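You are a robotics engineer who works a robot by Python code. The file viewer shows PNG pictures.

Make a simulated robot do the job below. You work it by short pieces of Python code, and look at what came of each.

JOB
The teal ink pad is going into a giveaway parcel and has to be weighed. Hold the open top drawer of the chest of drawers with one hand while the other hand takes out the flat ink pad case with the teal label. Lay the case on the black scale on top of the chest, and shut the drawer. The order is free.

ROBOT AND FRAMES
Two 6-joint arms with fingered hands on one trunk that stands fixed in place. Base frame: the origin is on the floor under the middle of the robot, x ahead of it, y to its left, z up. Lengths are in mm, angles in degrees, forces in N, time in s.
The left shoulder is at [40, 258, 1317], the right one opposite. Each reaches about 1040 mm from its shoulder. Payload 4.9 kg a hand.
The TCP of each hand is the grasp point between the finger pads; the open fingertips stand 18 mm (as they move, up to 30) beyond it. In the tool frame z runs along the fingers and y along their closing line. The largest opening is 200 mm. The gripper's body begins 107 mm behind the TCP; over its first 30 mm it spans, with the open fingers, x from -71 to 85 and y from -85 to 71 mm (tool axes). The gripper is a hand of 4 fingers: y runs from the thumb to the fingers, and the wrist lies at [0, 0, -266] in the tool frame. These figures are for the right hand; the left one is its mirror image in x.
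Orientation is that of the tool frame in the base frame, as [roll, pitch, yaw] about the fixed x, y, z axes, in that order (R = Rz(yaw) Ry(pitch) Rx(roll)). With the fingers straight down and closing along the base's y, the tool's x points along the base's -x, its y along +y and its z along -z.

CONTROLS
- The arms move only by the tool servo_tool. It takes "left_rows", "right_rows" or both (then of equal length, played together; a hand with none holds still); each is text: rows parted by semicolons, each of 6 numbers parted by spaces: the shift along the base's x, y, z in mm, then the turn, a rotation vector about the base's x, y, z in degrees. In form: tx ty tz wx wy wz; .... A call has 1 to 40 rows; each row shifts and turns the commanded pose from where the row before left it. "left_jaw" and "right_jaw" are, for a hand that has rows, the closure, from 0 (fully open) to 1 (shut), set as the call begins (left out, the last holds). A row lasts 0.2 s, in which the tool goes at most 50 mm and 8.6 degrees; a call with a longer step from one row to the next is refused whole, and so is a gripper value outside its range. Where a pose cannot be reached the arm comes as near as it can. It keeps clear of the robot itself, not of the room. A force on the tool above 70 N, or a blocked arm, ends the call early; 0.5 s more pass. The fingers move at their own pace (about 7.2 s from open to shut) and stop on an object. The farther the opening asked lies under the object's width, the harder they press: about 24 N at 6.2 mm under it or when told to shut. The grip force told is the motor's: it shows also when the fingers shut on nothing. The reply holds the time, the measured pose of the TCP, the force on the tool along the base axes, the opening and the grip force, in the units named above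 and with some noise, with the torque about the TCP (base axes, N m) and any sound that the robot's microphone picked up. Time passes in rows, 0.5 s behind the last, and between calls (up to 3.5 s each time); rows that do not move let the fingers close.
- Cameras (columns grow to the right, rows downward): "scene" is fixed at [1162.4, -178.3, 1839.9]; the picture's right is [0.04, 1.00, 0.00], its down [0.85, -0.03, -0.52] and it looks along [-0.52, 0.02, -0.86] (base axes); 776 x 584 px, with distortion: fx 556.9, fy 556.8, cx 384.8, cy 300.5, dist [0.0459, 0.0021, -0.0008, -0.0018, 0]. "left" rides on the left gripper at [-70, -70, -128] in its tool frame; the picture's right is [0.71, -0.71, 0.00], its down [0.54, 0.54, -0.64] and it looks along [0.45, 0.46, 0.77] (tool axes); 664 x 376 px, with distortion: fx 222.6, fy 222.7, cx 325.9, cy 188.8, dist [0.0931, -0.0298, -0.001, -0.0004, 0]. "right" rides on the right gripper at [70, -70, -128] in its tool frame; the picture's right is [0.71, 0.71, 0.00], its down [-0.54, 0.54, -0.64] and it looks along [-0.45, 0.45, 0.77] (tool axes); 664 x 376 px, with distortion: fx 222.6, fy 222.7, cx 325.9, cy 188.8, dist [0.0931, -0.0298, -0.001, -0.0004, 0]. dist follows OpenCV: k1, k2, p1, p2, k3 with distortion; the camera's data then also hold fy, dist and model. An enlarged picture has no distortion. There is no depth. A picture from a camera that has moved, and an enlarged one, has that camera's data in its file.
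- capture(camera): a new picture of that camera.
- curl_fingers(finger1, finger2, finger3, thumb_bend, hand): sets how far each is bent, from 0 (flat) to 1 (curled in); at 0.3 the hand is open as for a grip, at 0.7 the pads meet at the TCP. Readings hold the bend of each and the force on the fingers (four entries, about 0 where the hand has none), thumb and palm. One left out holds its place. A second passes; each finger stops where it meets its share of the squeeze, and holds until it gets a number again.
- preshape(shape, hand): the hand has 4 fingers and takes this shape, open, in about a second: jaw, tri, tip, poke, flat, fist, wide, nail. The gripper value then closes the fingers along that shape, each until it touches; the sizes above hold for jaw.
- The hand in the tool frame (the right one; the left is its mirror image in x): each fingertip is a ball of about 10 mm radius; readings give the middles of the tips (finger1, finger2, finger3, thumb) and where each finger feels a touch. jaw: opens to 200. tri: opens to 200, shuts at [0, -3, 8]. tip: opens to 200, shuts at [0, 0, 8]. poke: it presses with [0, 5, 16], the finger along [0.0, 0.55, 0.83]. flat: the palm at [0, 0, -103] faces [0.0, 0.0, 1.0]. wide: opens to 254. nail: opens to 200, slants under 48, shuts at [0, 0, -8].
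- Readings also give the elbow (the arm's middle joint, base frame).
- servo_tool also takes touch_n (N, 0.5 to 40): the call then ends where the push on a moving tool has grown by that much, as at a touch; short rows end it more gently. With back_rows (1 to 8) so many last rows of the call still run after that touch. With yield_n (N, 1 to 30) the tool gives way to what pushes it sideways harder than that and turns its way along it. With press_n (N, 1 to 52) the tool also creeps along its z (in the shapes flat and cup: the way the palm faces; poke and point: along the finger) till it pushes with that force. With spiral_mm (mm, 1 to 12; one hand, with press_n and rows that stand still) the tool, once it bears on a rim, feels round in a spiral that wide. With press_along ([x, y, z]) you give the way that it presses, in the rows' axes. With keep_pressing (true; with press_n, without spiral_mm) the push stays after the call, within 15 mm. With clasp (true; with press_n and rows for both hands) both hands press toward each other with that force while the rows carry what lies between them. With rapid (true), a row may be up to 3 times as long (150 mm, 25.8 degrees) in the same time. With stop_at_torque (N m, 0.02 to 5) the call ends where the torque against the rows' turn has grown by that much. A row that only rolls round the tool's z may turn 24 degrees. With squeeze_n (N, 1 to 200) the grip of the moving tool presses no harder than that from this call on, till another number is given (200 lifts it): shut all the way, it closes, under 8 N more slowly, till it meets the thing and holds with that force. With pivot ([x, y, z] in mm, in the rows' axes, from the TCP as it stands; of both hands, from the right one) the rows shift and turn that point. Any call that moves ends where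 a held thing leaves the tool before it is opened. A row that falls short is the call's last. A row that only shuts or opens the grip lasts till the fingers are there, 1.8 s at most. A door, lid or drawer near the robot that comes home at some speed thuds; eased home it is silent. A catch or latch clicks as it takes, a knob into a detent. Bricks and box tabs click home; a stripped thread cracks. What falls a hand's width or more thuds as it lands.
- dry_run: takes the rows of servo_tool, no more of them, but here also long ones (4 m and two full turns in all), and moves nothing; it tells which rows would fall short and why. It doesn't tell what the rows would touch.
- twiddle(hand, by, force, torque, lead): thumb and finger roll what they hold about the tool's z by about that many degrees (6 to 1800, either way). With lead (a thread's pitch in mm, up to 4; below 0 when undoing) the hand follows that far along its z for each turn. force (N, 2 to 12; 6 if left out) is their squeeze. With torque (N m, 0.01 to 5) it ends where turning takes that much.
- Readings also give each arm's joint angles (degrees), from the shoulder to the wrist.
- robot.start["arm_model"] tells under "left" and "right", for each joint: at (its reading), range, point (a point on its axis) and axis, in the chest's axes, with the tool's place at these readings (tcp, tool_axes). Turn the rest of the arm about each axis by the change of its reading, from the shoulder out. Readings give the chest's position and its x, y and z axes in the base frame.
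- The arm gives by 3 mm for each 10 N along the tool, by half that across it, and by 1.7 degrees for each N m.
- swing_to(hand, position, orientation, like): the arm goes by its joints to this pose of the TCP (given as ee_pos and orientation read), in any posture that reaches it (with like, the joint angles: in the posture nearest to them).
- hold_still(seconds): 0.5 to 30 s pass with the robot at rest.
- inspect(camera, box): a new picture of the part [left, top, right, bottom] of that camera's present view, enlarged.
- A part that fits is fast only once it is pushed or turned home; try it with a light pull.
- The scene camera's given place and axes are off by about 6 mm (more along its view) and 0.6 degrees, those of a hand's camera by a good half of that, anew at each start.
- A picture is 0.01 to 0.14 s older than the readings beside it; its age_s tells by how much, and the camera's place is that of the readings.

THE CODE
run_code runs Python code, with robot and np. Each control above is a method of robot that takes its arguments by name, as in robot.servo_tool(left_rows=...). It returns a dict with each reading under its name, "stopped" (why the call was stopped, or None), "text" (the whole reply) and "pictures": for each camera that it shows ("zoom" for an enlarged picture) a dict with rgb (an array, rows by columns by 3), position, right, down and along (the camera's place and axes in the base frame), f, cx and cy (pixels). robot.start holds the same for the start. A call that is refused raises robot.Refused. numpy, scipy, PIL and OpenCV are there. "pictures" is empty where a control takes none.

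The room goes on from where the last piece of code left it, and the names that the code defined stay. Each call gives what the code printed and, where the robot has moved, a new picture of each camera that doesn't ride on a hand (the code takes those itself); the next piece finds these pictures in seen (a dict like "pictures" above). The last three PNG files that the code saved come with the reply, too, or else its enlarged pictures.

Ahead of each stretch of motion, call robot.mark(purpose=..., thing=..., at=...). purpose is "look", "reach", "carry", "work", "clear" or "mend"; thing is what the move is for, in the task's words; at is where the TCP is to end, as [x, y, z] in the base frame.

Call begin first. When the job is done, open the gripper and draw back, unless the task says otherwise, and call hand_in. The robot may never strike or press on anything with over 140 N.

Request:
begin()

```text
The code runs in /workdir/runs/start0.
clock: 0.0
left_ee_pos: [444.5, 406.4, 1085.3]
left_orientation: [179.9, 0.1, -179.9]
left_force: [0.8, 0.4, 1.2]
left_torque: [-0.02, -0.01, 0.04]
left_width: 200.0
left_gripper_force: 0.0
left_shape: jaw
left_bend: [0.3, 0.3, 0.3, 0.3]
left_finger forces: [0.1, 0.0, 0.0, 0.0, 0.0, 0.0]
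left_fingertips: [[-110.0, 0.4, 7.4], [-0.7, 110.0, 8.3], [110.1, 0.1, 7.7], [-0.4, -110.0, 7.8]]
left_joint angles: [-12.2, 128.9, 0.0, 122.1, 137.4, -70.0, 138.0]
left_elbow: [121.1, 548.8, 1538.4]
right_ee_pos: [487.4, -554.6, 1085.8]
right_orientation: [180.0, 0.0, 154.2]
right_force: [0.4, 0.8, 0.3]
right_torque: [-0.03, 0.0, 0.02]
right_width: 199.9
right_gripper_force: 0.0
right_shape: jaw
right_bend: [0.3, 0.3, 0.3, 0.3]
right_finger forces: [0.0, 0.0, 0.0, 0.0, 0.0, 0.0]
right_fingertips: [[108.7, -0.4, 8.0], [0.4, 108.6, 8.1], [-109.3, 0.1, 8.3], [0.4, -109.6, 7.9]]
right_joint angles: [-12.5, 113.8, 0.0, 101.9, 136.2, -86.8, -27.5]
right_elbow: [104.7, -600.2, 1457.3]
chest position: [-0.3, 0.2, 1315.2]
chest axes: [[1.0, 0.0, 0.0], [0.0, 1.0, 0.0], [0.0, 0.0, 1.0]]
at 0 s; pictures: scene
```

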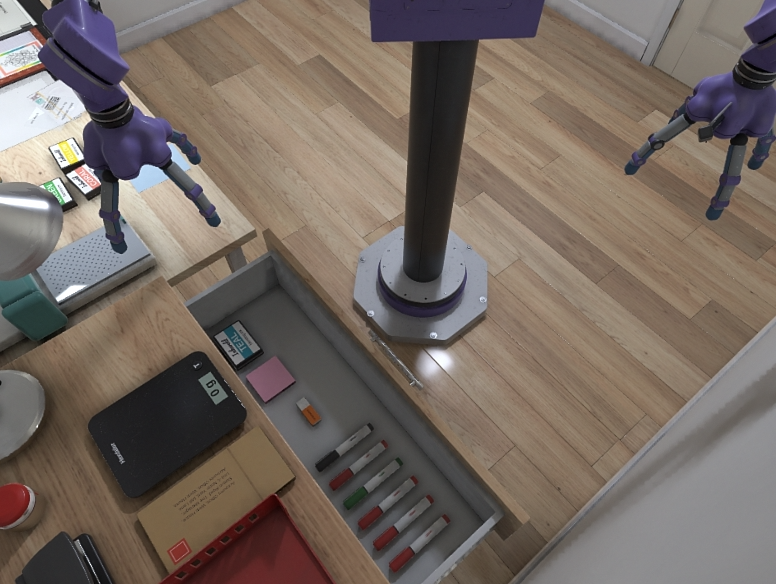

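```python
from PIL import Image
import cv2
print(robot.start.keys())
p=robot.start['pictures']['scene']
print({k:v for k,v in p.items() if k!='rgb'})
print(robot.start['arm_model'])
def save(p,name,s=1):
    im=Image.fromarray(np.asarray(p['rgb']).astype(np.uint8))
    if s!=1: im=im.resize((int(im.width*s),int(im.height*s)),Image.LANCZOS)
    im.save(name)
S0=p
save(S0,'s0.png',2)
L0=robot.capture(camera='left')['pictures']['left']; R0=robot.capture(camera='right')['pictures']['right']
save(L0,'l0.png',2);save(R0,'r0.png',2)
print({k:v for k,v in R0.items() if k!='rgb'})
```

```text
dict_keys(['stopped', 'text', 'clock', 'left_ee_pos', 'left_orientation', 'left_force', 'left_torque', 'left_width', 'left_gripper_force', 'left_shape', 'left_bend', 'left_finger forces', 'left_fingertips', 'left_joint angles', 'left_elbow', 'right_ee_pos', 'right_orientation', 'right_force', 'right_torque', 'right_width', 'right_gripper_force', 'right_shape', 'right_bend', 'right_finger forces', 'right_fingertips', 'right_joint angles', 'right_elbow', 'chest position', 'chest axes', 'pictures', 'arm_model'])
{'position': array([1162.4, -178.3, 1839.9]), 'right': array([0.0353, 0.9994, 0.    ]), 'down': array([ 0.8546, -0.0302, -0.5184]), 'along': array([-0.5181,  0.0183, -0.8551]), 'f': 556.9, 'cx': 384.8, 'cy': 300.5, 'fy': 556.8, 'dist': array([ 0.0459,  0.0021, -0.0008, -0.0018,  0.    ]), 'model': 'radial', 'age_s': 0.047}
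{'left': {'at': [-12.21, 128.91, 0.0, 122.08, 137.44, -70.04, 138.03], 'range': [[-66.0, 170.0], [-23.0, 147.0], [0.0, 0.0], [2.0, 144.0], [-164.0, 164.0], [-164.0, 164.0], [-172.0, 172.0]], 'point': [[40.0, 181.6, 0.0], [40.0, 258.1, 0.0], [54.9, 345.2, 68.7], [121.6, 548.5, 222.2], [238.7, 517.4, 171.2], [443.7, 405.6, 34.5], [443.8, 405.7, -20.5]], 'axis': [[0.0, -1.0, 0.0], [0.9774, 0.0, -0.2115], [0.0, 0.0, 0.0], [-0.1645, 0.6281, -0.7605], [-0.7576, 0.4133, 0.5052], [-0.6439, -0.5801, 0.4989], [-0.0014, -0.0006, 1.0]], 'slides': [False, False, False, False, False, False, False], 'tcp': [444.1, 405.8, -231.2], 'tool_axes': [[-1.0, -0.0012, -0.0014], [-0.0012, 1.0, 0.0006], [0.0014, 0.0006, -1.0]]}, 'right': {'at': [-12.46, 113.79, 0.0, 101.93, 136.18, -86.76, -27.48], 'range': [[-66.0, 170.0], [-23.0, 147.0], [0.0, 0.0], [2.0, 144.0], [-164.0, 164.0], [-164.0, 164.0], [-172.0, 172.0]], 'point': [[40.0, -181.7, 0.0], [40.0, -258.1, 0.0], [49.8, -360.6, 44.1], [104.5, -599.6, 139.9], [233.2, -604.8, 113.8], [486.8, -553.6, 34.7], [486.8, -553.6, -20.3]], 'axis': [[0.0, -1.0, 0.0], [-0.9764, 0.0, 0.2158], [0.0, 0.0, 0.0], [0.1975, 0.4035, 0.8934], [0.9373, 0.1891, -0.2926], [0.5176, -0.6943, -0.5001], [0.0, 0.0, -1.0]], 'slides': [False, False, False, False, False, False, False], 'tcp': [486.8, -553.7, -231.0], 'tool_axes': [[-0.9002, 0.4355, 0.0], [0.4355, 0.9002, 0.0], [0.0, 0.0, -1.0]]}}
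{'position': array([ 393.5, -586.8, 1214.6]), 'right': array([-3.291e-01,  9.443e-01, -7.000e-04]), 'down': array([0.7228, 0.2523, 0.6435]), 'along': array([ 0.6078,  0.2113, -0.7655]), 'f': 222.6, 'cx': 325.9, 'cy': 188.8, 'fy': 222.7, 'dist': array([ 0.0931, -0.0298, -0.001 , -0.0004,  0.    ]), 'model': 'radial', 'age_s': 0.03}
at 0 s; pictures: s0.png, l0.png, r0.png
```

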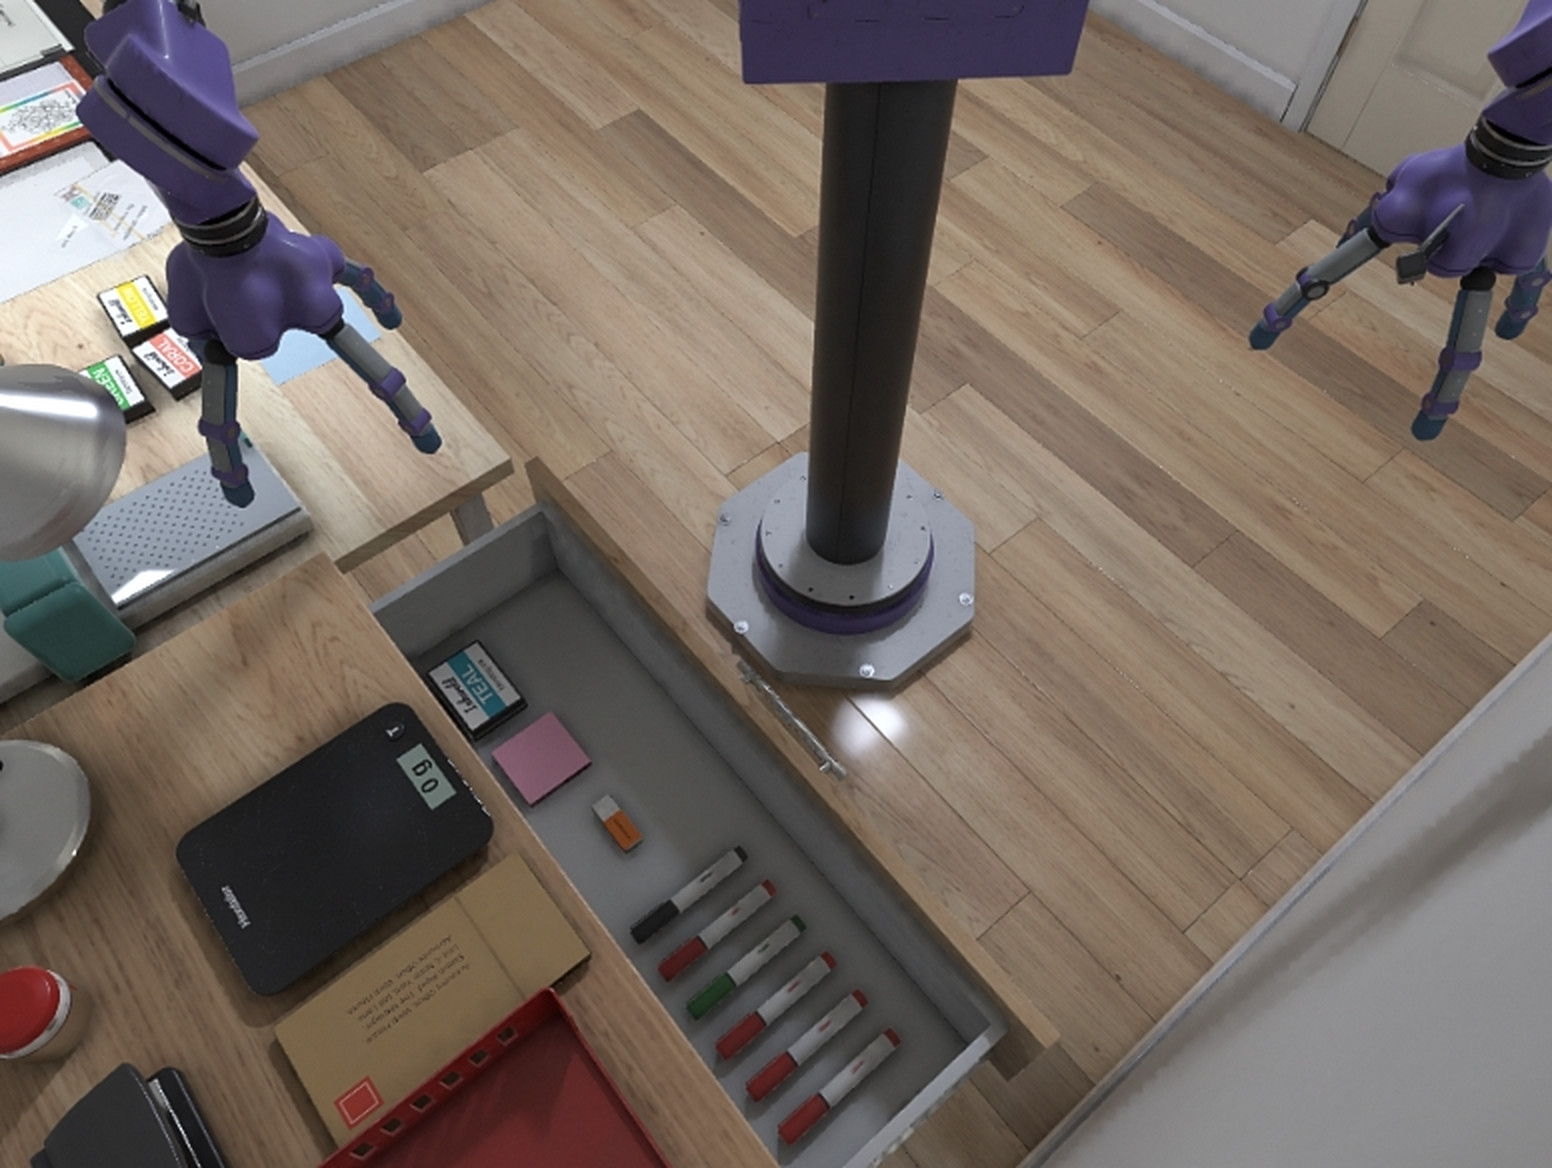

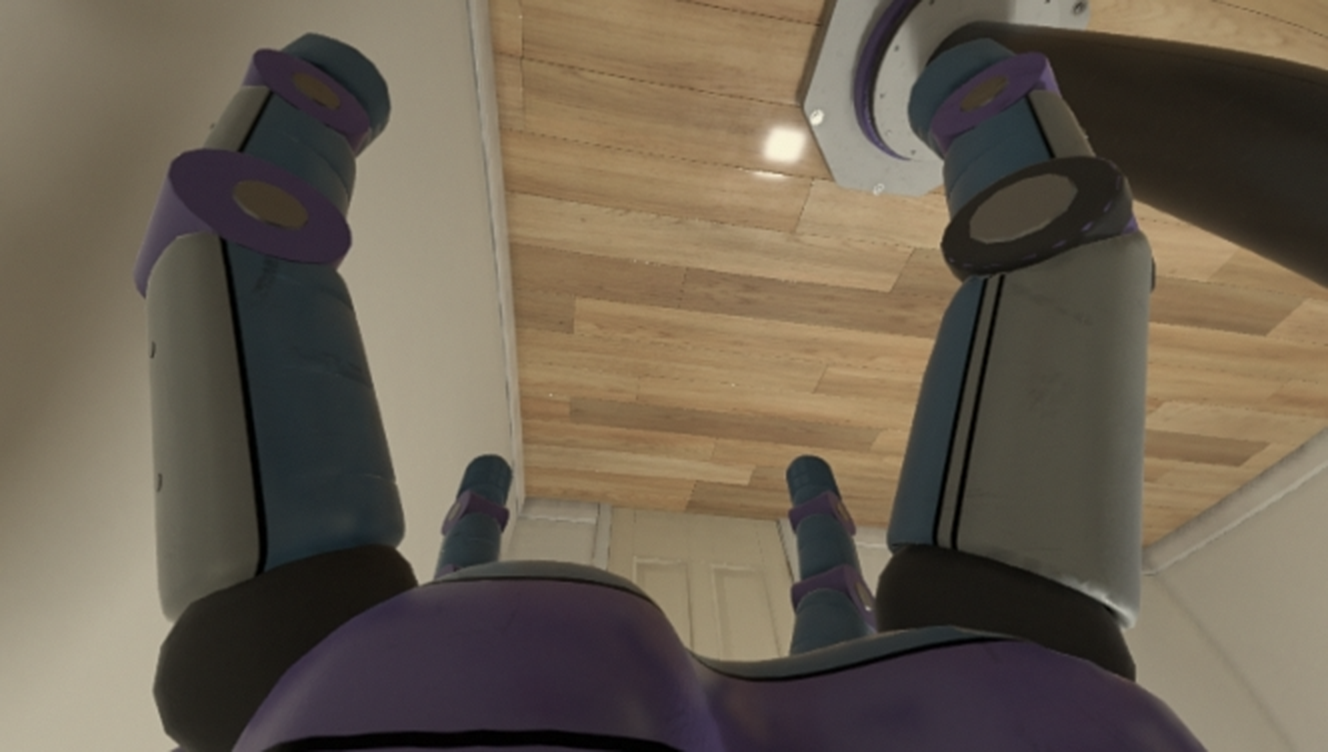

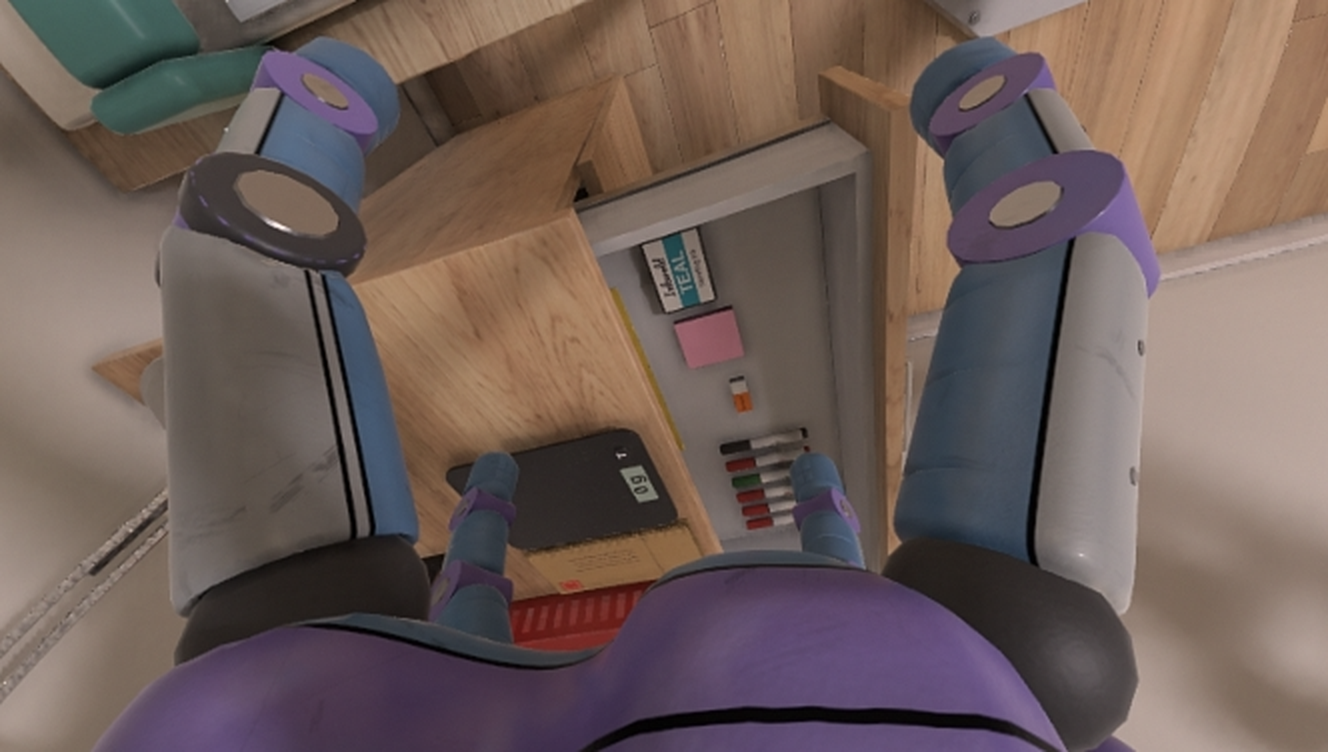

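```python
def insp(cam,box,name=None):
    r=robot.inspect(camera=cam,box=box); p=r['pictures']['zoom']
    if name: save(p,name)
    return p
Z1=insp('scene',[150,210,350,410],'z1.png'); print(Z1['rgb'].shape,{k:v for k,v in Z1.items() if k!='rgb'})
Z2=insp('right',[270,20,470,220],'z2.png'); print(Z2['rgb'].shape,{k:v for k,v in Z2.items() if k!='rgb'})
Z3=insp('scene',[330,300,470,440],'z3.png')
```

```text
(584, 776, 3) {'position': array([1162.4, -178.3, 1839.9]), 'right': array([0.0353, 0.9994, 0.    ]), 'down': array([ 0.8546, -0.0302, -0.5184]), 'along': array([-0.5181,  0.0183, -0.8551]), 'f': 1627.5, 'cx': 778.2, 'cy': 264.0, 'age_s': 0.047}
(377, 664, 3) {'position': array([ 393.5, -586.8, 1214.6]), 'right': array([-3.291e-01,  9.443e-01, -7.000e-04]), 'down': array([0.7228, 0.2523, 0.6435]), 'along': array([ 0.6078,  0.2113, -0.7655]), 'f': 435.4, 'cx': 249.6, 'cy': 315.8, 'age_s': 0.03}
at 0 s; pictures: z1.png, z2.png, z3.png
```

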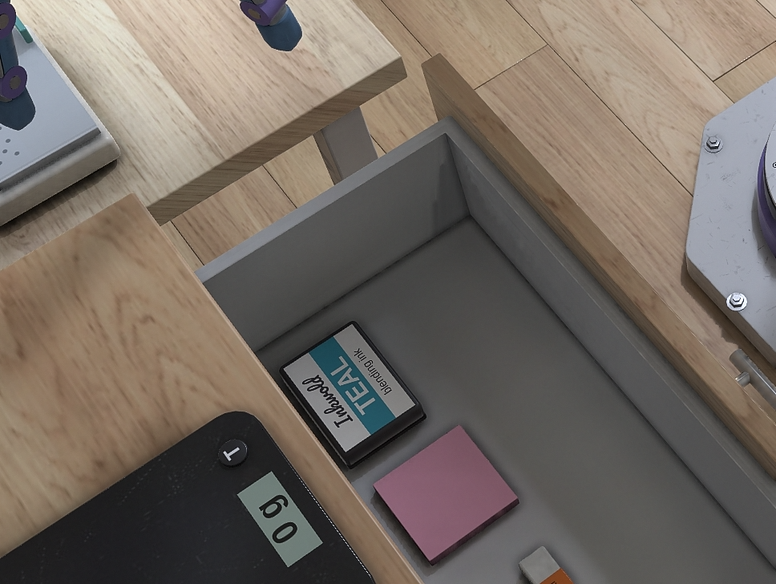

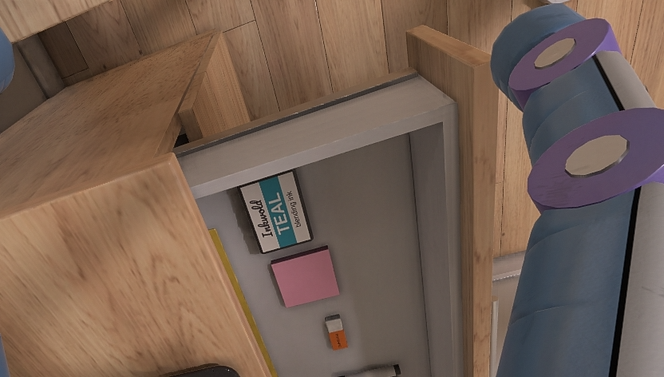

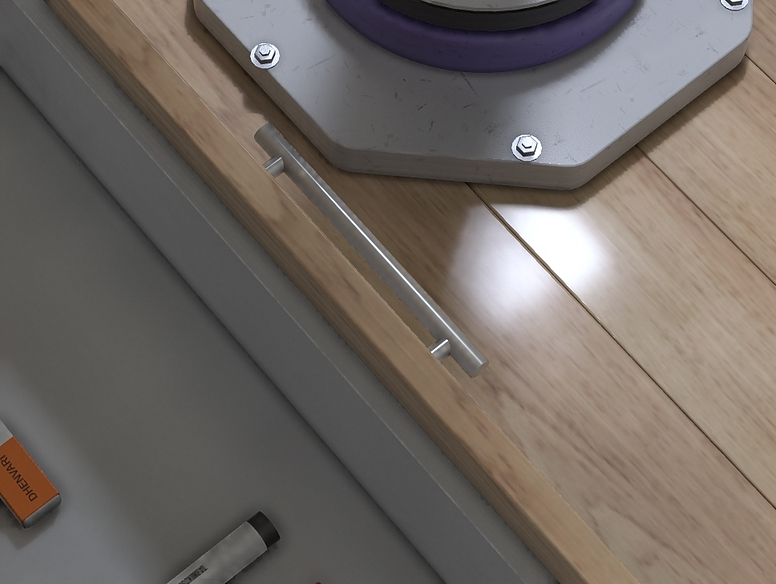

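```python
def ray(p,uv):
    u,v=uv
    if 'dist' in p:
        K=np.array([[p['f'],0,p['cx']],[0,p.get('fy',p['f']),p['cy']],[0,0,1]])
        x,y=cv2.undistortPoints(np.array([[[u,v]]],float),K,np.array(p['dist'],float))[0,0]
    else:
        x,y=(u-p['cx'])/p['f'],(v-p['cy'])/p['f']
    d=np.array(p['along'])+x*np.array(p['right'])+y*np.array(p['down'])
    return np.array(p['position'],float),d/np.linalg.norm(d)
def tri(*obs):
    A=np.zeros((3,3));b=np.zeros(3);rs=[ray(p,uv) for p,uv in obs]
    for o,d in rs:
        M=np.eye(3)-np.outer(d,d);A+=M;b+=M@o
    X=np.linalg.solve(A,b)
    return X,[round(float(np.linalg.norm(np.cross(X-o,d))),1) for o,d in rs]
def onz(p,uv,z):
    o,d=ray(p,uv);return o+d*(z-o[2])/d[2]
def proj(p,X):
    X=np.atleast_2d(X)-np.array(p['position']);c=np.stack([X@p['right'],X@p['down'],X@p['along']],1)
    K=np.array([[p['f'],0,p['cx']],[0,p.get('fy',p['f']),p['cy']],[0,0,1]])
    return cv2.projectPoints(c.astype(float),np.zeros(3),np.zeros(3),K,np.array(p.get('dist',np.zeros(5)),float))[0][:,0]
np.set_printoptions(precision=1,suppress=True)
for n,a,b in [('chest corner',(135,194),(174,153)),('front top out',(440,54),(493,54)),('front top in',(423,64),(474,66)),('box corner in',(446,131),(444,122)),
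 ('pink1',(460,425),(328,249)),('pink2',(519,497),(339,293)),('pink3',(430,560),(286,307)),('pink4',(374,486),(271,264)),
 ('label2',(415,404),(311,240)),('label3',(346,453),(263,252)),('label1',(353,325),(293,172)),('floor corner',(470,215),(409,120))]:
    print(n,*tri((Z1,a),(Z2,b)))
Z4=insp('right',[200,180,380,310],'z4.png')
Z5=insp('scene',[70,335,270,510],'z5.png')
Z6=insp('right',[300,95,400,195],'z6.png')
```

```text
chest corner [ 518.4 -602.4  897.2] [0.8, 0.8]
front top out [ 387.2 -408.7  873.2] [4.8, 4.8]
front top in [ 398.2 -419.1  877.1] [3.7, 3.7]
box corner in [ 439.9 -403.6  849.8] [3.1, 3.1]
pink1 [ 630.9 -398.1  743.6] [2.3, 2.3]
pink2 [ 689.6 -352.3  741.5] [2.8, 2.8]
pink3 [ 735.4 -412.3  742.8] [1.9, 1.9]
pink4 [ 676.5 -457.4  741.9] [1.7, 1.7]
label2 [ 619.2 -429.   758.1] [1.7, 1.7]
label3 [ 655.6 -476.7  755.1] [1.6, 1.6]
label1 [ 550.  -481.6  757.3] [1.5, 1.5]
floor corner [ 461.  -397.1  767.8] [2.2, 2.2]
at 0 s; pictures: z4.png, z5.png, z6.png
```

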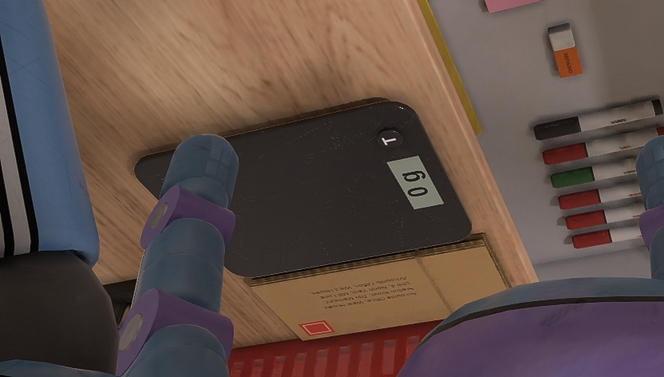

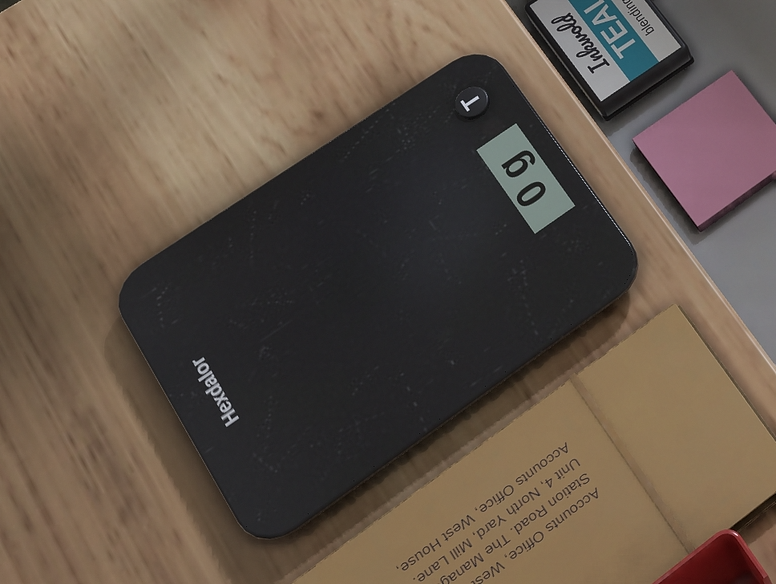

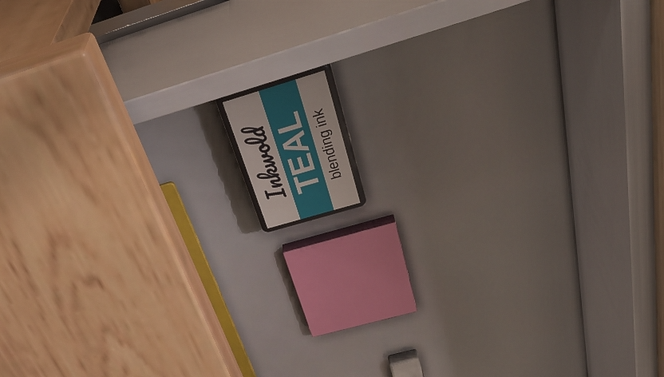

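```python
for n,a,b in [('T',(471,101),(389,139)),('d1',(513,123),(419,155)),('d2',(574,205),(443,204)),('d3',(535,233),(408,210)),('d4',(477,150),(386,162)),('env',(679,305),(484,238))]:
    print(n,*tri((Z5,a),(Z4,b)))
for n,a,b in [('label1',(353,325),(325,70)),('label2',(415,404),(360,202)),('label3',(346,453),(267,227)),('label4',(284,369),(223,102)),('pink1',(460,425),(396,222)),('pink2',(519,497),(416,310)),('pink3',(430,560),(312,336)),('pink4',(374,486),(283,252))]:
    print(n,*tri((Z1,a),(Z6,b)))
e=[onz(Z1,(135,194),897),onz(Z1,(422,582),897),onz(S0,(390,583),897)]
print(e); d=e[2]-e[0]; print(np.degrees(np.arctan2(d[1],d[0])))
f=[onz(Z1,(440,54),875),onz(S0,(529.5,518),875)];print(f); d=f[1]-f[0]; print(np.degrees(np.arctan2(d[1],d[0])),np.linalg.norm(d))
Z7=insp('scene',[400,440,560,584],'z7.png')
Z8=insp('scene',[0,150,200,350],'z8.png')
Z9=insp('right',[400,140,520,290],'z9.png')
```

```text
T [ 729.8 -500.8  921.9] [1.0, 1.0]
d1 [ 742.2 -476.4  919.8] [0.0, 0.0]
d2 [ 790.4 -439.9  919.7] [1.3, 1.3]
d3 [ 805.6 -460.6  919.5] [3.5, 3.5]
d4 [ 757.2 -494.8  919.2] [1.2, 1.2]
env [ 842.  -384.3  906.4] [1.9, 1.9]
label1 [ 549.6 -482.   756.4] [1.7, 1.7]
label2 [ 618.6 -429.6  756.5] [1.9, 1.9]
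label3 [ 655.3 -476.9  754.5] [1.6, 1.6]
label4 [ 585.6 -529.5  756.9] [1.3, 1.3]
pink1 [ 630.7 -397.6  743.7] [1.8, 1.8]
pink2 [ 690.1 -352.1  742.8] [2.8, 2.8]
pink3 [ 735.6 -412.3  743.1] [2.0, 2.0]
pink4 [ 676.7 -457.3  742.3] [1.7, 1.7]
[array([ 518.4, -603.3,  897. ]), array([ 808.6, -381.7,  897. ]), array([1087.5, -167.5,  897. ])]
37.44781613977636
[array([ 384.2, -405.4,  875. ]), array([999.9,  63.4, 875. ])]
37.280420000852324 773.8276619075025
at 0 s; pictures: z7.png, z8.png, z9.png
```

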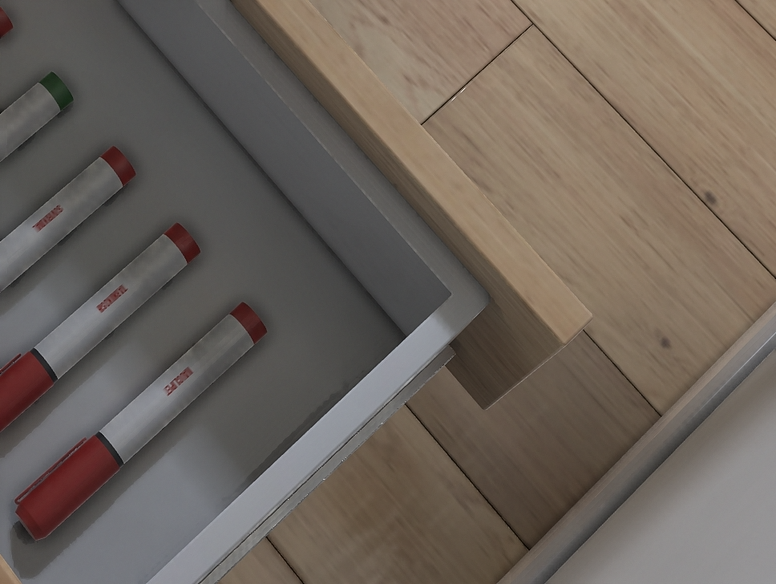

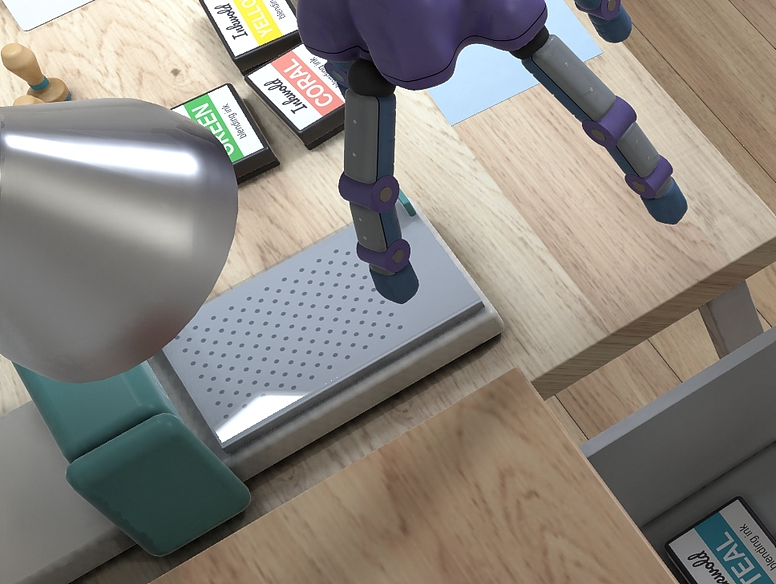

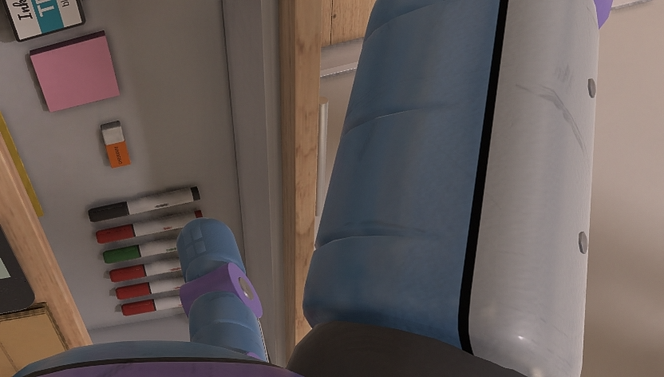

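```python
th=np.radians(37.4);U=np.array([np.cos(th),np.sin(th),0]);V=np.array([-np.sin(th),np.cos(th),0]);ZZ=np.array([0,0,1.]);O=np.array([518.4,-603,0])
def C(X): X=np.array(X)-O; return np.array([X@U,X@V,X[2]])
def B(u,v,z): return O+u*U+v*V+z*ZZ
for n,X in [('label1',[549.6,-482,756.4]),('label2',[618.6,-429.6,756.5]),('label3',[655.3,-476.9,754.5]),('label4',[585.6,-529.5,756.9]),('pink1',[630.7,-397.6,743]),('pink2',[690.1,-352.1,743]),('pink4',[676.7,-457.3,742]),('front out',[387,-408.7,873]),('front in',[398,-419,877]),('box',[439.9,-403.6,850]),('front far',f[1]),('T',[729.8,-500.8,922])]:
    print(n,C(X))
for z in [850,860]:
  print('box',z,[C(onz(Z1,uv,z)) for uv in [(446,131),(205,283),(196,271),(447,117)]],C(onz(Z7,(451,294),z)))
for z in [730,735,740]: print('floor',z,[C(onz(Z1,uv,z)) for uv in [(470,215),(258,350),(425,420),(350,469),(519,502),(432,565)]])
for z in [875]: print('front',z,[C(onz(Z7,uv,z)) for uv in [(592,317),(564,345)]],[C(onz(Z1,uv,z)) for uv in [(440,54),(423,64)]])
for z in [780,790,800,810,820,830]: print('handle',z,[C(onz(Z3,uv,z)) for uv in [(264,130),(479,368),(280,163),(445,346)]])
print('handle end',[C(tri((Z3,(264,130)),(Z9,uv))[0]) for uv in [(324,102)]],tri((Z3,(264,130)),(Z9,(324,102)))[1])
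print('scale',[C(onz(Z5,uv,920)) for uv in [(485,42),(648,270),(255,552),(108,292)]])
Z10=insp('right',[430,165,490,235],'z10.png')
```

```text
label1 [ 98.3  77.2 756.4]
label2 [184.9  76.9 756.5]
label3 [185.3  17.  754.5]
label4 [ 98.   17.6 756.9]
pink1 [214.  95. 743.]
pink2 [288.8  95.  743. ]
pink4 [214.3  19.6 742. ]
front out [ 13.6 234.2 873. ]
front in [ 16.1 219.3 877. ]
box [ 58.7 206.1 850. ]
front far [787.2 236.9 875. ]
T [230.  -47.2 922. ]
box 850 [array([ 58.2, 209.2, 850. ]), array([ 61. ,   4.6, 850. ]), array([ 48.1,   4.6, 850. ]), array([ 47.8, 217. , 850. ])] [745.5 207.1 850. ]
box 860 [array([ 65.3, 206.6, 860. ]), array([ 68.1,   4.1, 860. ]), array([ 55.4,   4. , 860. ]), array([ 55. , 214.2, 860. ])] [745.7 204.5 860. ]
floor 730 [array([ 54.8, 209.7, 730. ]), array([ 54.5,  13.7, 730. ]), array([186.9,  80.6, 730. ]), array([185.5,  15.7, 730. ]), array([286.7,  97.4, 730. ]), array([287.1,  21.5, 730. ])]
floor 735 [array([ 58. , 208.5, 735. ]), array([ 57.7,  13.4, 735. ]), array([189.5,  80. , 735. ]), array([188.1,  15.3, 735. ]), array([288.8,  96.7, 735. ]), array([289.3,  21.1, 735. ])]
floor 740 [array([ 61.2, 207.3, 740. ]), array([ 60.9,  13.1, 740. ]), array([192.2,  79.4, 740. ]), array([190.7,  15. , 740. ]), array([291.,  96., 740.]), array([291.4,  20.8, 740. ])]
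front 875 [array([788. , 237.7, 875. ]), array([788.2, 221.4, 875. ])] [array([ 13.4, 238.5, 875. ]), array([ 13.3, 223.4, 875. ])]
handle 780 [array([313.1, 281.3, 780. ]), array([481.9, 280.2, 780. ]), array([333.2, 275.7, 780. ]), array([462.7, 275. , 780. ])]
handle 790 [array([317.4, 278.1, 790. ]), array([484.6, 277.1, 790. ]), array([337.3, 272.6, 790. ]), array([465.6, 271.9, 790. ])]
handle 800 [array([321.7, 275. , 800. ]), array([487.3, 273.9, 800. ]), array([341.4, 269.5, 800. ]), array([468.5, 268.8, 800. ])]
handle 810 [array([326. , 271.8, 810. ]), array([490. , 270.8, 810. ]), array([345.6, 266.4, 810. ]), array([471.4, 265.7, 810. ])]
handle 820 [array([330.3, 268.7, 820. ]), array([492.7, 267.6, 820. ]), array([349.7, 263.3, 820. ]), array([474.3, 262.6, 820. ])]
handle 830 [array([334.6, 265.5, 830. ]), array([495.4, 264.5, 830. ]), array([353.8, 260.1, 830. ]), array([477.1, 259.5, 830. ])]
handle end [array([318.6, 275.3, 791.5])] [2.3, 2.3]
scale [array([202.9, -22.6, 920. ]), array([370.2, -23.6, 920. ]), array([ 370.2, -241.9,  920. ]), array([ 205.7, -241.9,  920. ])]
at 0 s; pictures: z10.png
```

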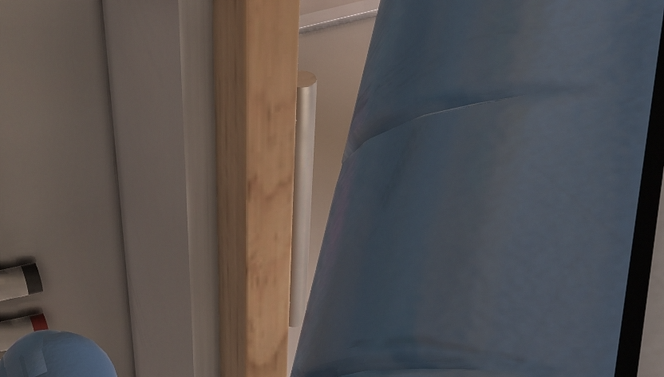

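```python
from scipy.spatial.transform import Rotation as Rot, Slerp
def Rof(o): return Rot.from_euler('xyz',o,degrees=True).as_matrix()
last=dict(robot.start)
def pose(h,r=None):
    r=r or last; return np.array(r[h+'_ee_pos'],float),Rof(r[h+'_orientation'])
pR,RR=pose('right');pL,RL=pose('left')
def onplane(p,uv,P,n):
    o,d=ray(p,uv);return o+d*((P-o)@n)/(d@n)
for uv in [(532,40),(608,122),(648,173),(662,205)]:
    print((onplane(Z8,uv,pR,RR[:,0])-pR)@RR)
print('wall',C(onz(S0,(775,318),0)),C(onz(S0,(512,583),0)))
print('lamp base',C(onz(S0,(0,410),915)),[C(onz(S0,(62,220),z)) for z in (1100,1200,1300,1400)])
def Rright(t,yaw=0):
    t=np.radians(t);z=-np.sin(t)*V-np.cos(t)*ZZ;x=U;R=np.stack([x,np.cross(z,x),z],1)
    return Rot.from_euler('z',yaw,degrees=True).as_matrix()@R
def Rleft(pitch):
    t=np.radians(pitch);z=-np.cos(t)*V-np.sin(t)*ZZ;up=np.cos(t)*ZZ-np.sin(t)*V
    x=(-up-U)/np.sqrt(2);return np.stack([x,np.cross(z,x),z],1)
def fmt(rows): return '; '.join(' '.join('%.3f'%a for a in r) for r in rows)
def delta(p0,R0,p1,R1): return np.r_[p1-p0,Rot.from_matrix(R1@R0.T).as_rotvec(degrees=True)]
def chain(ps): return [delta(*a,*b) for a,b in zip(ps[:-1],ps[1:])]
Rg=Rright(22)
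ps=[(pR,RR),(B(141,115,900),Rg),(B(141,54,766),Rg),(B(141,110,1000),Rg),(B(283,-130,980),Rright(22,15)),(B(283,-130,950),Rright(22,15))]
print(robot.dry_run(right_rows=fmt(chain(ps)))['text'])
ps=[(pR,RR),(B(141,115,900),Rg),(B(141,54,766),Rg),(B(141,110,1000),Rg),(B(283,-130,980),Rg),(B(283,-130,950),Rg)]
print(robot.dry_run(right_rows=fmt(chain(ps)))['text'])
Rh=Rleft(25);H=B(400,277,789)
ps=[(pL,RL),(H-70*Rh[:,2],Rh),(H,Rh)]
print(chain(ps))
print(robot.dry_run(left_rows=fmt(chain(ps)))['text'])
Z11=insp('scene',[610,50,776,230],'z11.png')
```

```text
[  -0.    67.4 -117.6]
[ -0.   98.  -67.3]
[  0.  112.6 -31.2]
[  0.  113.3  -2.9]
wall [ 890. 1728.    0.] [892.2 328.5   0. ]
lamp base [  90.5 -339.7  915. ] [array([ -40. ,  -85.1, 1100. ]), array([  69.4,  -80.8, 1200. ]), array([ 178.9,  -76.6, 1300. ]), array([ 288.3,  -72.4, 1400. ])]
right hand would fall short: row 1, 2, 3, 4, 5 (row 1: joint 2 at its end (1 is at the shoulder); short by 45.0 mm and 22.0 degrees; another posture of the arm reaches the last pose)
right fingertips at the last pose, as now bent (base frame): [[891.0, -449.0, 943.0], [904.0, -597.0, 983.0], [757.0, -622.0, 943.0], [743.0, -473.0, 901.0]]
right hand would fall short: row 1, 2, 3, 4, 5 (row 1: joint 2 at its end (1 is at the shoulder); short by 45.0 mm and 22.0 degrees; another posture of the arm reaches the last pose)
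right fingertips at the last pose, as now bent (base frame): [[910.0, -470.0, 943.0], [885.0, -616.0, 983.0], [737.0, -602.0, 943.0], [761.0, -455.0, 901.0]]
[array([ 184.9, -496. , -266.7,  -49. ,  -42.8,   -6.9]), array([ 38.5, -50.4, -29.6,   0. ,   0. ,   0. ])]
left hand would fall short: row 1, 2 (row 1: joint 2 at its end (1 is at the shoulder); short by 470.0 mm and 51.0 degrees; no clear posture reaches the last pose from here)
left fingertips at the last pose, as now bent (base frame): [[754.0, -125.0, 857.0], [714.0, -73.0, 715.0], [590.0, -167.0, 715.0], [630.0, -220.0, 856.0]]
at 0 s; pictures: scene, z11.png
```

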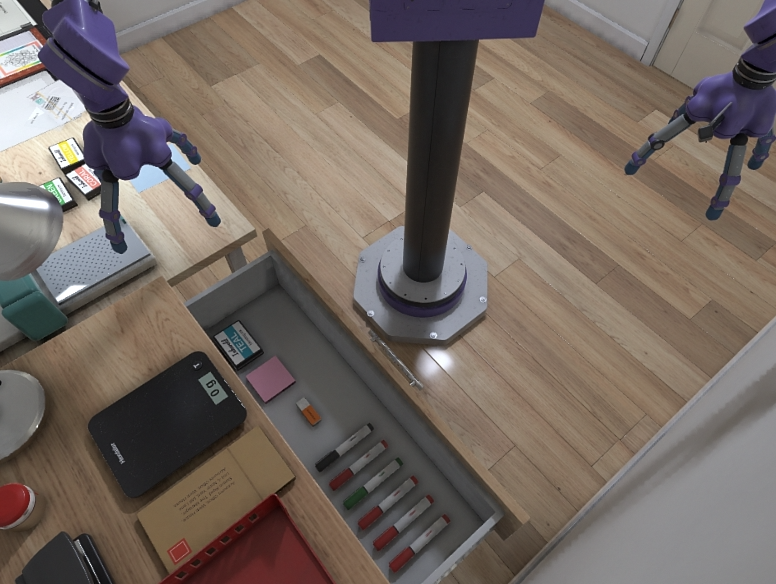

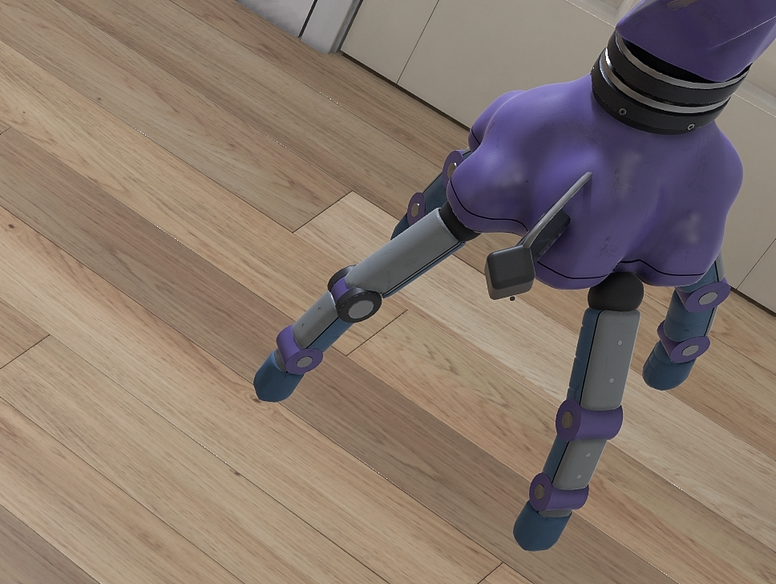

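```python
from scipy.optimize import least_squares
AM=robot.start['arm_model'];CH=np.array([0,0,1316.5])
def rod(a,t):
    K=np.array([[0,-a[2],a[1]],[a[2],0,-a[0]],[-a[1],a[0],0]]);return np.eye(3)+np.sin(t)*K+(1-np.cos(t))*K@K
def fk(h,q):
    m=AM[h];R=np.eye(3);t=np.zeros(3);pts=[]
    for i in range(7):
        a=np.array(m['axis'][i],float);p=np.array(m['point'][i],float)
        pts.append(R@p+t+CH)
        if np.linalg.norm(a)<.5: continue
        Ri=rod(a/np.linalg.norm(a),np.radians(q[i]-m['at'][i]))
        t=R@(p-Ri@p)+t;R=R@Ri
    return R@np.array(m['tcp'])+t+CH,R@np.array(m['tool_axes']).T,np.array(pts)
idx=[0,1,3,4,5,6]
def ik(h,p,R,q0):
    rg=np.array(AM[h]['range'])[idx]
    def full(x): q=np.zeros(7);q[idx]=x;return q
    def f(x):
        P,Q,_=fk(h,full(x));return np.r_[P-p,5*Rot.from_matrix(Q@R.T).as_rotvec(degrees=True)]
    s=least_squares(f,np.clip(np.array(q0,float)[idx],rg[:,0]+1e-3,rg[:,1]-1e-3),bounds=(rg[:,0],rg[:,1]),max_nfev=60)
    return full(s.x),np.linalg.norm(s.fun)
def allik(h,p,R,n=30):
    rng=np.random.default_rng(0);rg=np.array(AM[h]['range']);out=[]
    for i in range(n):
        q,e=ik(h,p,R,rng.uniform(rg[:,0],rg[:,1]))
        if e<1 and not any(np.abs(q-o).max()<2 for o in out): out.append(q)
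    return out
for h,n,p,R in [('right','start',pR,RR),('right','pre',B(141,115,900),Rg),('right','grasp',B(141,54,766),Rg),('right','place',B(283,-130,950),Rg),('left','start',pL,RL),('left','handle',H,Rh),('left','handle0',H,Rleft(0))]:
    print(h,n,'wrist',p-266*R[:,2])
    for q in allik(h,p,R): print('   ',q,'elbow',fk(h,q)[2][3])
# wrist reach in y for elbow angle
for q4 in [2,20,40,60,80,100,120]:
    W=np.array([fk('left',[0,q2,0,q4,0,0,0])[2][5] for q2 in np.arange(-23,148,10)])
    print(q4,round(np.linalg.norm(W[0]-[40,258,1317])),W[:,1].round())
```

```text
right start wrist [ 487.4 -554.6 1351.8]
    [  21.6   66.     0.   101.7  138.1 -156.3   15. ] elbow [ 126.2 -599.1 1187.4]
    [-12.6 114.    0.  101.7 -94.1  86.6 101.8] elbow [ 105.1 -599.1 1457.4]
    [-12.6 114.    0.  101.7 136.3 -86.6 -27.8] elbow [ 105.1 -599.1 1457.3]
right pre wrist [ 500.  -346.8 1146.6]
    [  11.2   19.2    0.   109.5   53.3 -136.4  103.2] elbow [ 140.3 -380.6  977. ]
right grasp wrist [ 537.1 -395.3 1012.6]
    [  11.1   19.2    0.    88.4   34.3 -103.6   83.7] elbow [ 139.9 -381.   977. ]
    [  11.1   19.2    0.    88.4  149.5  103.6 -161.2] elbow [ 139.9 -380.9  976.9]
right place wrist [ 761.7 -455.2 1196.6]
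    [ 62.9  15.8   0.   33.   22.  -95.4  68.6] elbow [ 374.5 -359.7 1181.9]
    [  62.9   15.8    0.    33.   144.4   95.4 -169.1] elbow [ 374.6 -359.6 1181.9]
left start wrist [ 444.   405.9 1351.3]
    [-12.2 128.9   0.  122.  -81.3  70.1 -80.6] elbow [ 121.7  548.6 1538.5]
    [-12.2 128.9   0.  122.  137.4 -70.  138. ] elbow [ 121.8  548.4 1538.7]
left handle wrist [521.5  51.5 901.4]
    [  10.7  -22.6    0.    70.2 -154.2   54.  -135.3] elbow [136.3 114.9 984. ]
    [ 10.7 -22.6   0.   70.2  54.4 -54.   73.4] elbow [136.3 114.8 984. ]
left handle0 wrist [506.4  71.3 789. ]
    [ 15.2 -16.5   0.   49.1 112.1 -54.   25. ] elbow [165.3 152.1 979.7]
2 773 [ -43.   85.  218.  352.  484.  609.  723.  823.  906.  969. 1010. 1029.
 1024.  996.  946.  875.  785.  679.]
20 771 [ -38.   88.  218.  351.  480.  602.  715.  813.  894.  956.  997. 1015.
 1011.  983.  934.  864.  775.  671.]
40 747 [-15. 101. 222. 343. 463. 576. 679. 769. 844. 902. 939. 956. 952. 927.
 881. 816. 735. 639.]
60 701 [ 24. 123. 227. 331. 434. 531. 620. 697. 762. 811. 843. 858. 854. 832.
 793. 738. 668. 585.]
80 633 [ 73. 151. 233. 316. 397. 474. 544. 605. 656. 695. 720. 732. 729. 712.
 681. 637. 582. 516.]
100 546 [127. 183. 241. 299. 357. 411. 461. 504. 540. 568. 586. 594. 592. 580.
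 558. 527. 487. 441.]
120 443 [179. 213. 248. 283. 317. 350. 380. 406. 428. 445. 455. 460. 459. 452.
 439. 420. 396. 368.]
at 0 s; pictures: none, as the robot has not moved
```

```python
def Rz(a): return Rot.from_euler('z',a,degrees=True).as_matrix()
for pitch in (0,10,20,30):
  for yaw in (0,-10,-20,-30):
    R=Rz(yaw)@Rleft(pitch)
    t=robot.dry_run(left_rows=fmt(chain([(pL,RL),(H,R)])))['text'].split('\n')[0]
    q,e=ik('left',H,R,[10,-15,0,60,90,-54,40])
    print(pitch,yaw,q,round(e,1),t[t.rfind(';'):])
```

```text
0 0 [ 15.2 -16.5   0.   49.1 112.1 -54.   25. ] 0.0 ; no clear posture reaches the last pose from here)
0 -10 [ 23.1 -13.4   0.   39.2 113.9 -65.4  30.1] 0.0 ; no clear posture reaches the last pose from here)
0 -20 [ 41.  -10.8   0.    9.7 122.1 -78.   24.4] 0.5 ; another posture of the arm reaches the last pose)
0 -30 [ 43.3 -10.    0.    9.7 117.  -84.5  31.7] 23.7 ; no clear posture reaches the last pose from here)
10 0 [ 11.5 -18.6   0.   60.8  86.9 -49.5  44.7] 0.0 ; no clear posture reaches the last pose from here)
10 -10 [ 18.2 -15.1   0.   53.2  92.2 -60.9  47. ] 0.0 ; no clear posture reaches the last pose from here)
10 -20 [ 27.3 -12.3   0.   40.8  98.2 -71.8  46.4] 0.0 ; no clear posture reaches the last pose from here)
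10 -30 [ 45.9 -10.4   0.    9.7 106.6 -80.2  35.5] 2.5 ; no clear posture reaches the last pose from here)
20 0 [ 10.5 -21.2   0.   67.9  64.1 -51.4  64.6] 0.0 ; no clear posture reaches the last pose from here)
20 -10 [ 16.6 -17.3   0.   61.5  72.7 -61.9  63.3] 0.0 ; no clear posture reaches the last pose from here)
20 -20 [ 24.3 -14.3   0.   51.7  80.6 -71.7  60.7] 0.0 ; no clear posture reaches the last pose from here)
20 -30 [ 34.8 -12.2   0.   35.9  87.6 -80.   55.5] 0.0 ; another posture of the arm reaches the last pose)
30 0 [ 12.2 -23.    0.   70.7  48.2 -57.7  80.5] 6.1 ; no clear posture reaches the last pose from here)
30 -10 [ 17.1 -20.1   0.   66.   56.4 -66.6  77.4] 0.0 ; no clear posture reaches the last pose from here)
30 -20 [ 23.9 -16.9   0.   57.6  65.4 -74.9  73.1] 0.0 ; no clear posture reaches the last pose from here)
30 -30 [ 32.4 -14.6   0.   45.5  72.9 -82.   67.5] 0.0 ; no clear posture reaches the last pose from here)
at 0 s; pictures: scene
```

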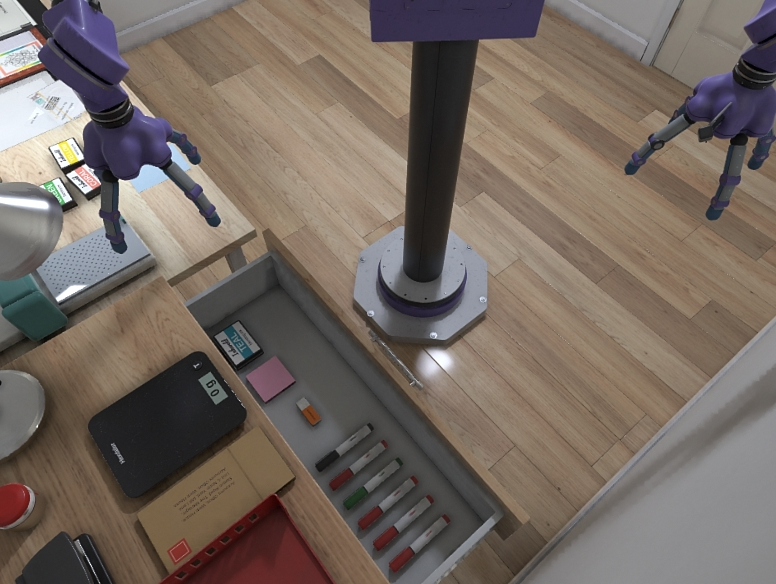

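```python
def okq(h,q):
    p,R,_=fk(h,q)
    t=robot.dry_run(**{h+'_rows':fmt(chain([pose(h),(p,R)]))})['text'].split('\n')[0]
    return 'no clear' not in t
for q1 in (5,10,15,20,25,30,35,40):
    lo,hi=-23,5
    for k in range(5):
        m=(lo+hi)/2
        if okq('left',[q1,m,0,50,80,-70,60]): hi=m
        else: lo=m
    print(q1,hi)
for u in (400,440):
 for pitch in (10,20,30):
  for yaw in (-15,-20,-25,-30):
    R=Rz(yaw)@Rleft(pitch);P=B(u,277,789)
    q,e=ik('left',P,R,[10,-15,0,60,90,-54,40]);q2,e2=ik('left',P-70*R[:,2],R,q)
    print(u,pitch,yaw,q[[0,1,3]],round(e,1),okq('left',q),q2[[0,1,3]],okq('left',q2))
```

```text
5 -9.0
10 -9.0
15 -8.125
20 -9.0
25 -10.75
30 -12.5
35 -14.25
40 -15.125
400 10 -15 [ 22.3 -13.6  47.8] 0.0 False [14.3 -9.1 62.5] False
400 10 -20 [ 27.3 -12.3  40.8] 0.0 False [19.3 -7.6 55.9] True
400 10 -25 [ 33.7 -11.2  30.8] 0.0 True [25.2 -6.5 47.6] True
400 10 -30 [ 45.9 -10.4   9.7] 2.5 True [32.6 -5.7 36.1] True
400 20 -15 [ 20.2 -15.7  57.1] 0.0 False [ 13.1 -11.6  71.9] False
400 20 -20 [ 24.3 -14.3  51.7] 0.0 False [17.6 -9.9 66.3] False
400 20 -25 [ 29.  -13.2  44.9] 0.0 False [22.5 -8.6 59.7] True
400 20 -30 [ 34.8 -12.2  35.9] 0.0 True [28.1 -7.6 51.6] True
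400 30 -15 [ 20.3 -18.4  62.2] 0.0 False [ 14.1 -15.2  77.4] False
400 30 -20 [ 23.9 -16.9  57.6] 0.0 False [ 18.1 -13.3  72.5] False
400 30 -25 [ 27.9 -15.6  52.2] 0.0 False [ 22.4 -11.8  66.8] False
400 30 -30 [ 32.4 -14.6  45.5] 0.0 False [ 27.1 -10.6  60.2] True
440 10 -15 [ 29.3 -10.8  38.2] 0.0 True [20.  -6.2 55.2] True
440 10 -20 [36.2 -9.6 27.1] 0.0 True [25.8 -5.  46.9] True
440 10 -25 [46.3 -8.8  9.7] 5.4 True [33.1 -4.1 35.4] True
440 10 -30 [47.3 -8.6  9.7] 18.2 True [47.7 -3.4  9.7] True
440 20 -15 [ 26.2 -12.6  49.5] 0.0 False [18.5 -8.3 65.5] True
440 20 -20 [ 30.9 -11.4  42.5] 0.0 True [23.2 -6.9 58.9] True
440 20 -25 [ 37.  -10.3  32.8] 0.0 True [28.7 -5.8 50.9] True
440 20 -30 [50.1 -9.4  9.7] 0.7 True [35.4 -5.  40.3] True
440 30 -15 [ 26.  -14.9  55.4] 0.0 False [ 19.3 -11.4  71.4] False
440 30 -20 [ 29.9 -13.6  49.8] 0.0 False [23.5 -9.8 65.8] True
440 30 -25 [ 34.5 -12.5  42.8] 0.0 True [28.1 -8.5 59.2] True
440 30 -30 [ 40.4 -11.6  33.3] 0.0 True [33.3 -7.6 51.2] True
at 0 s; pictures: scene
```

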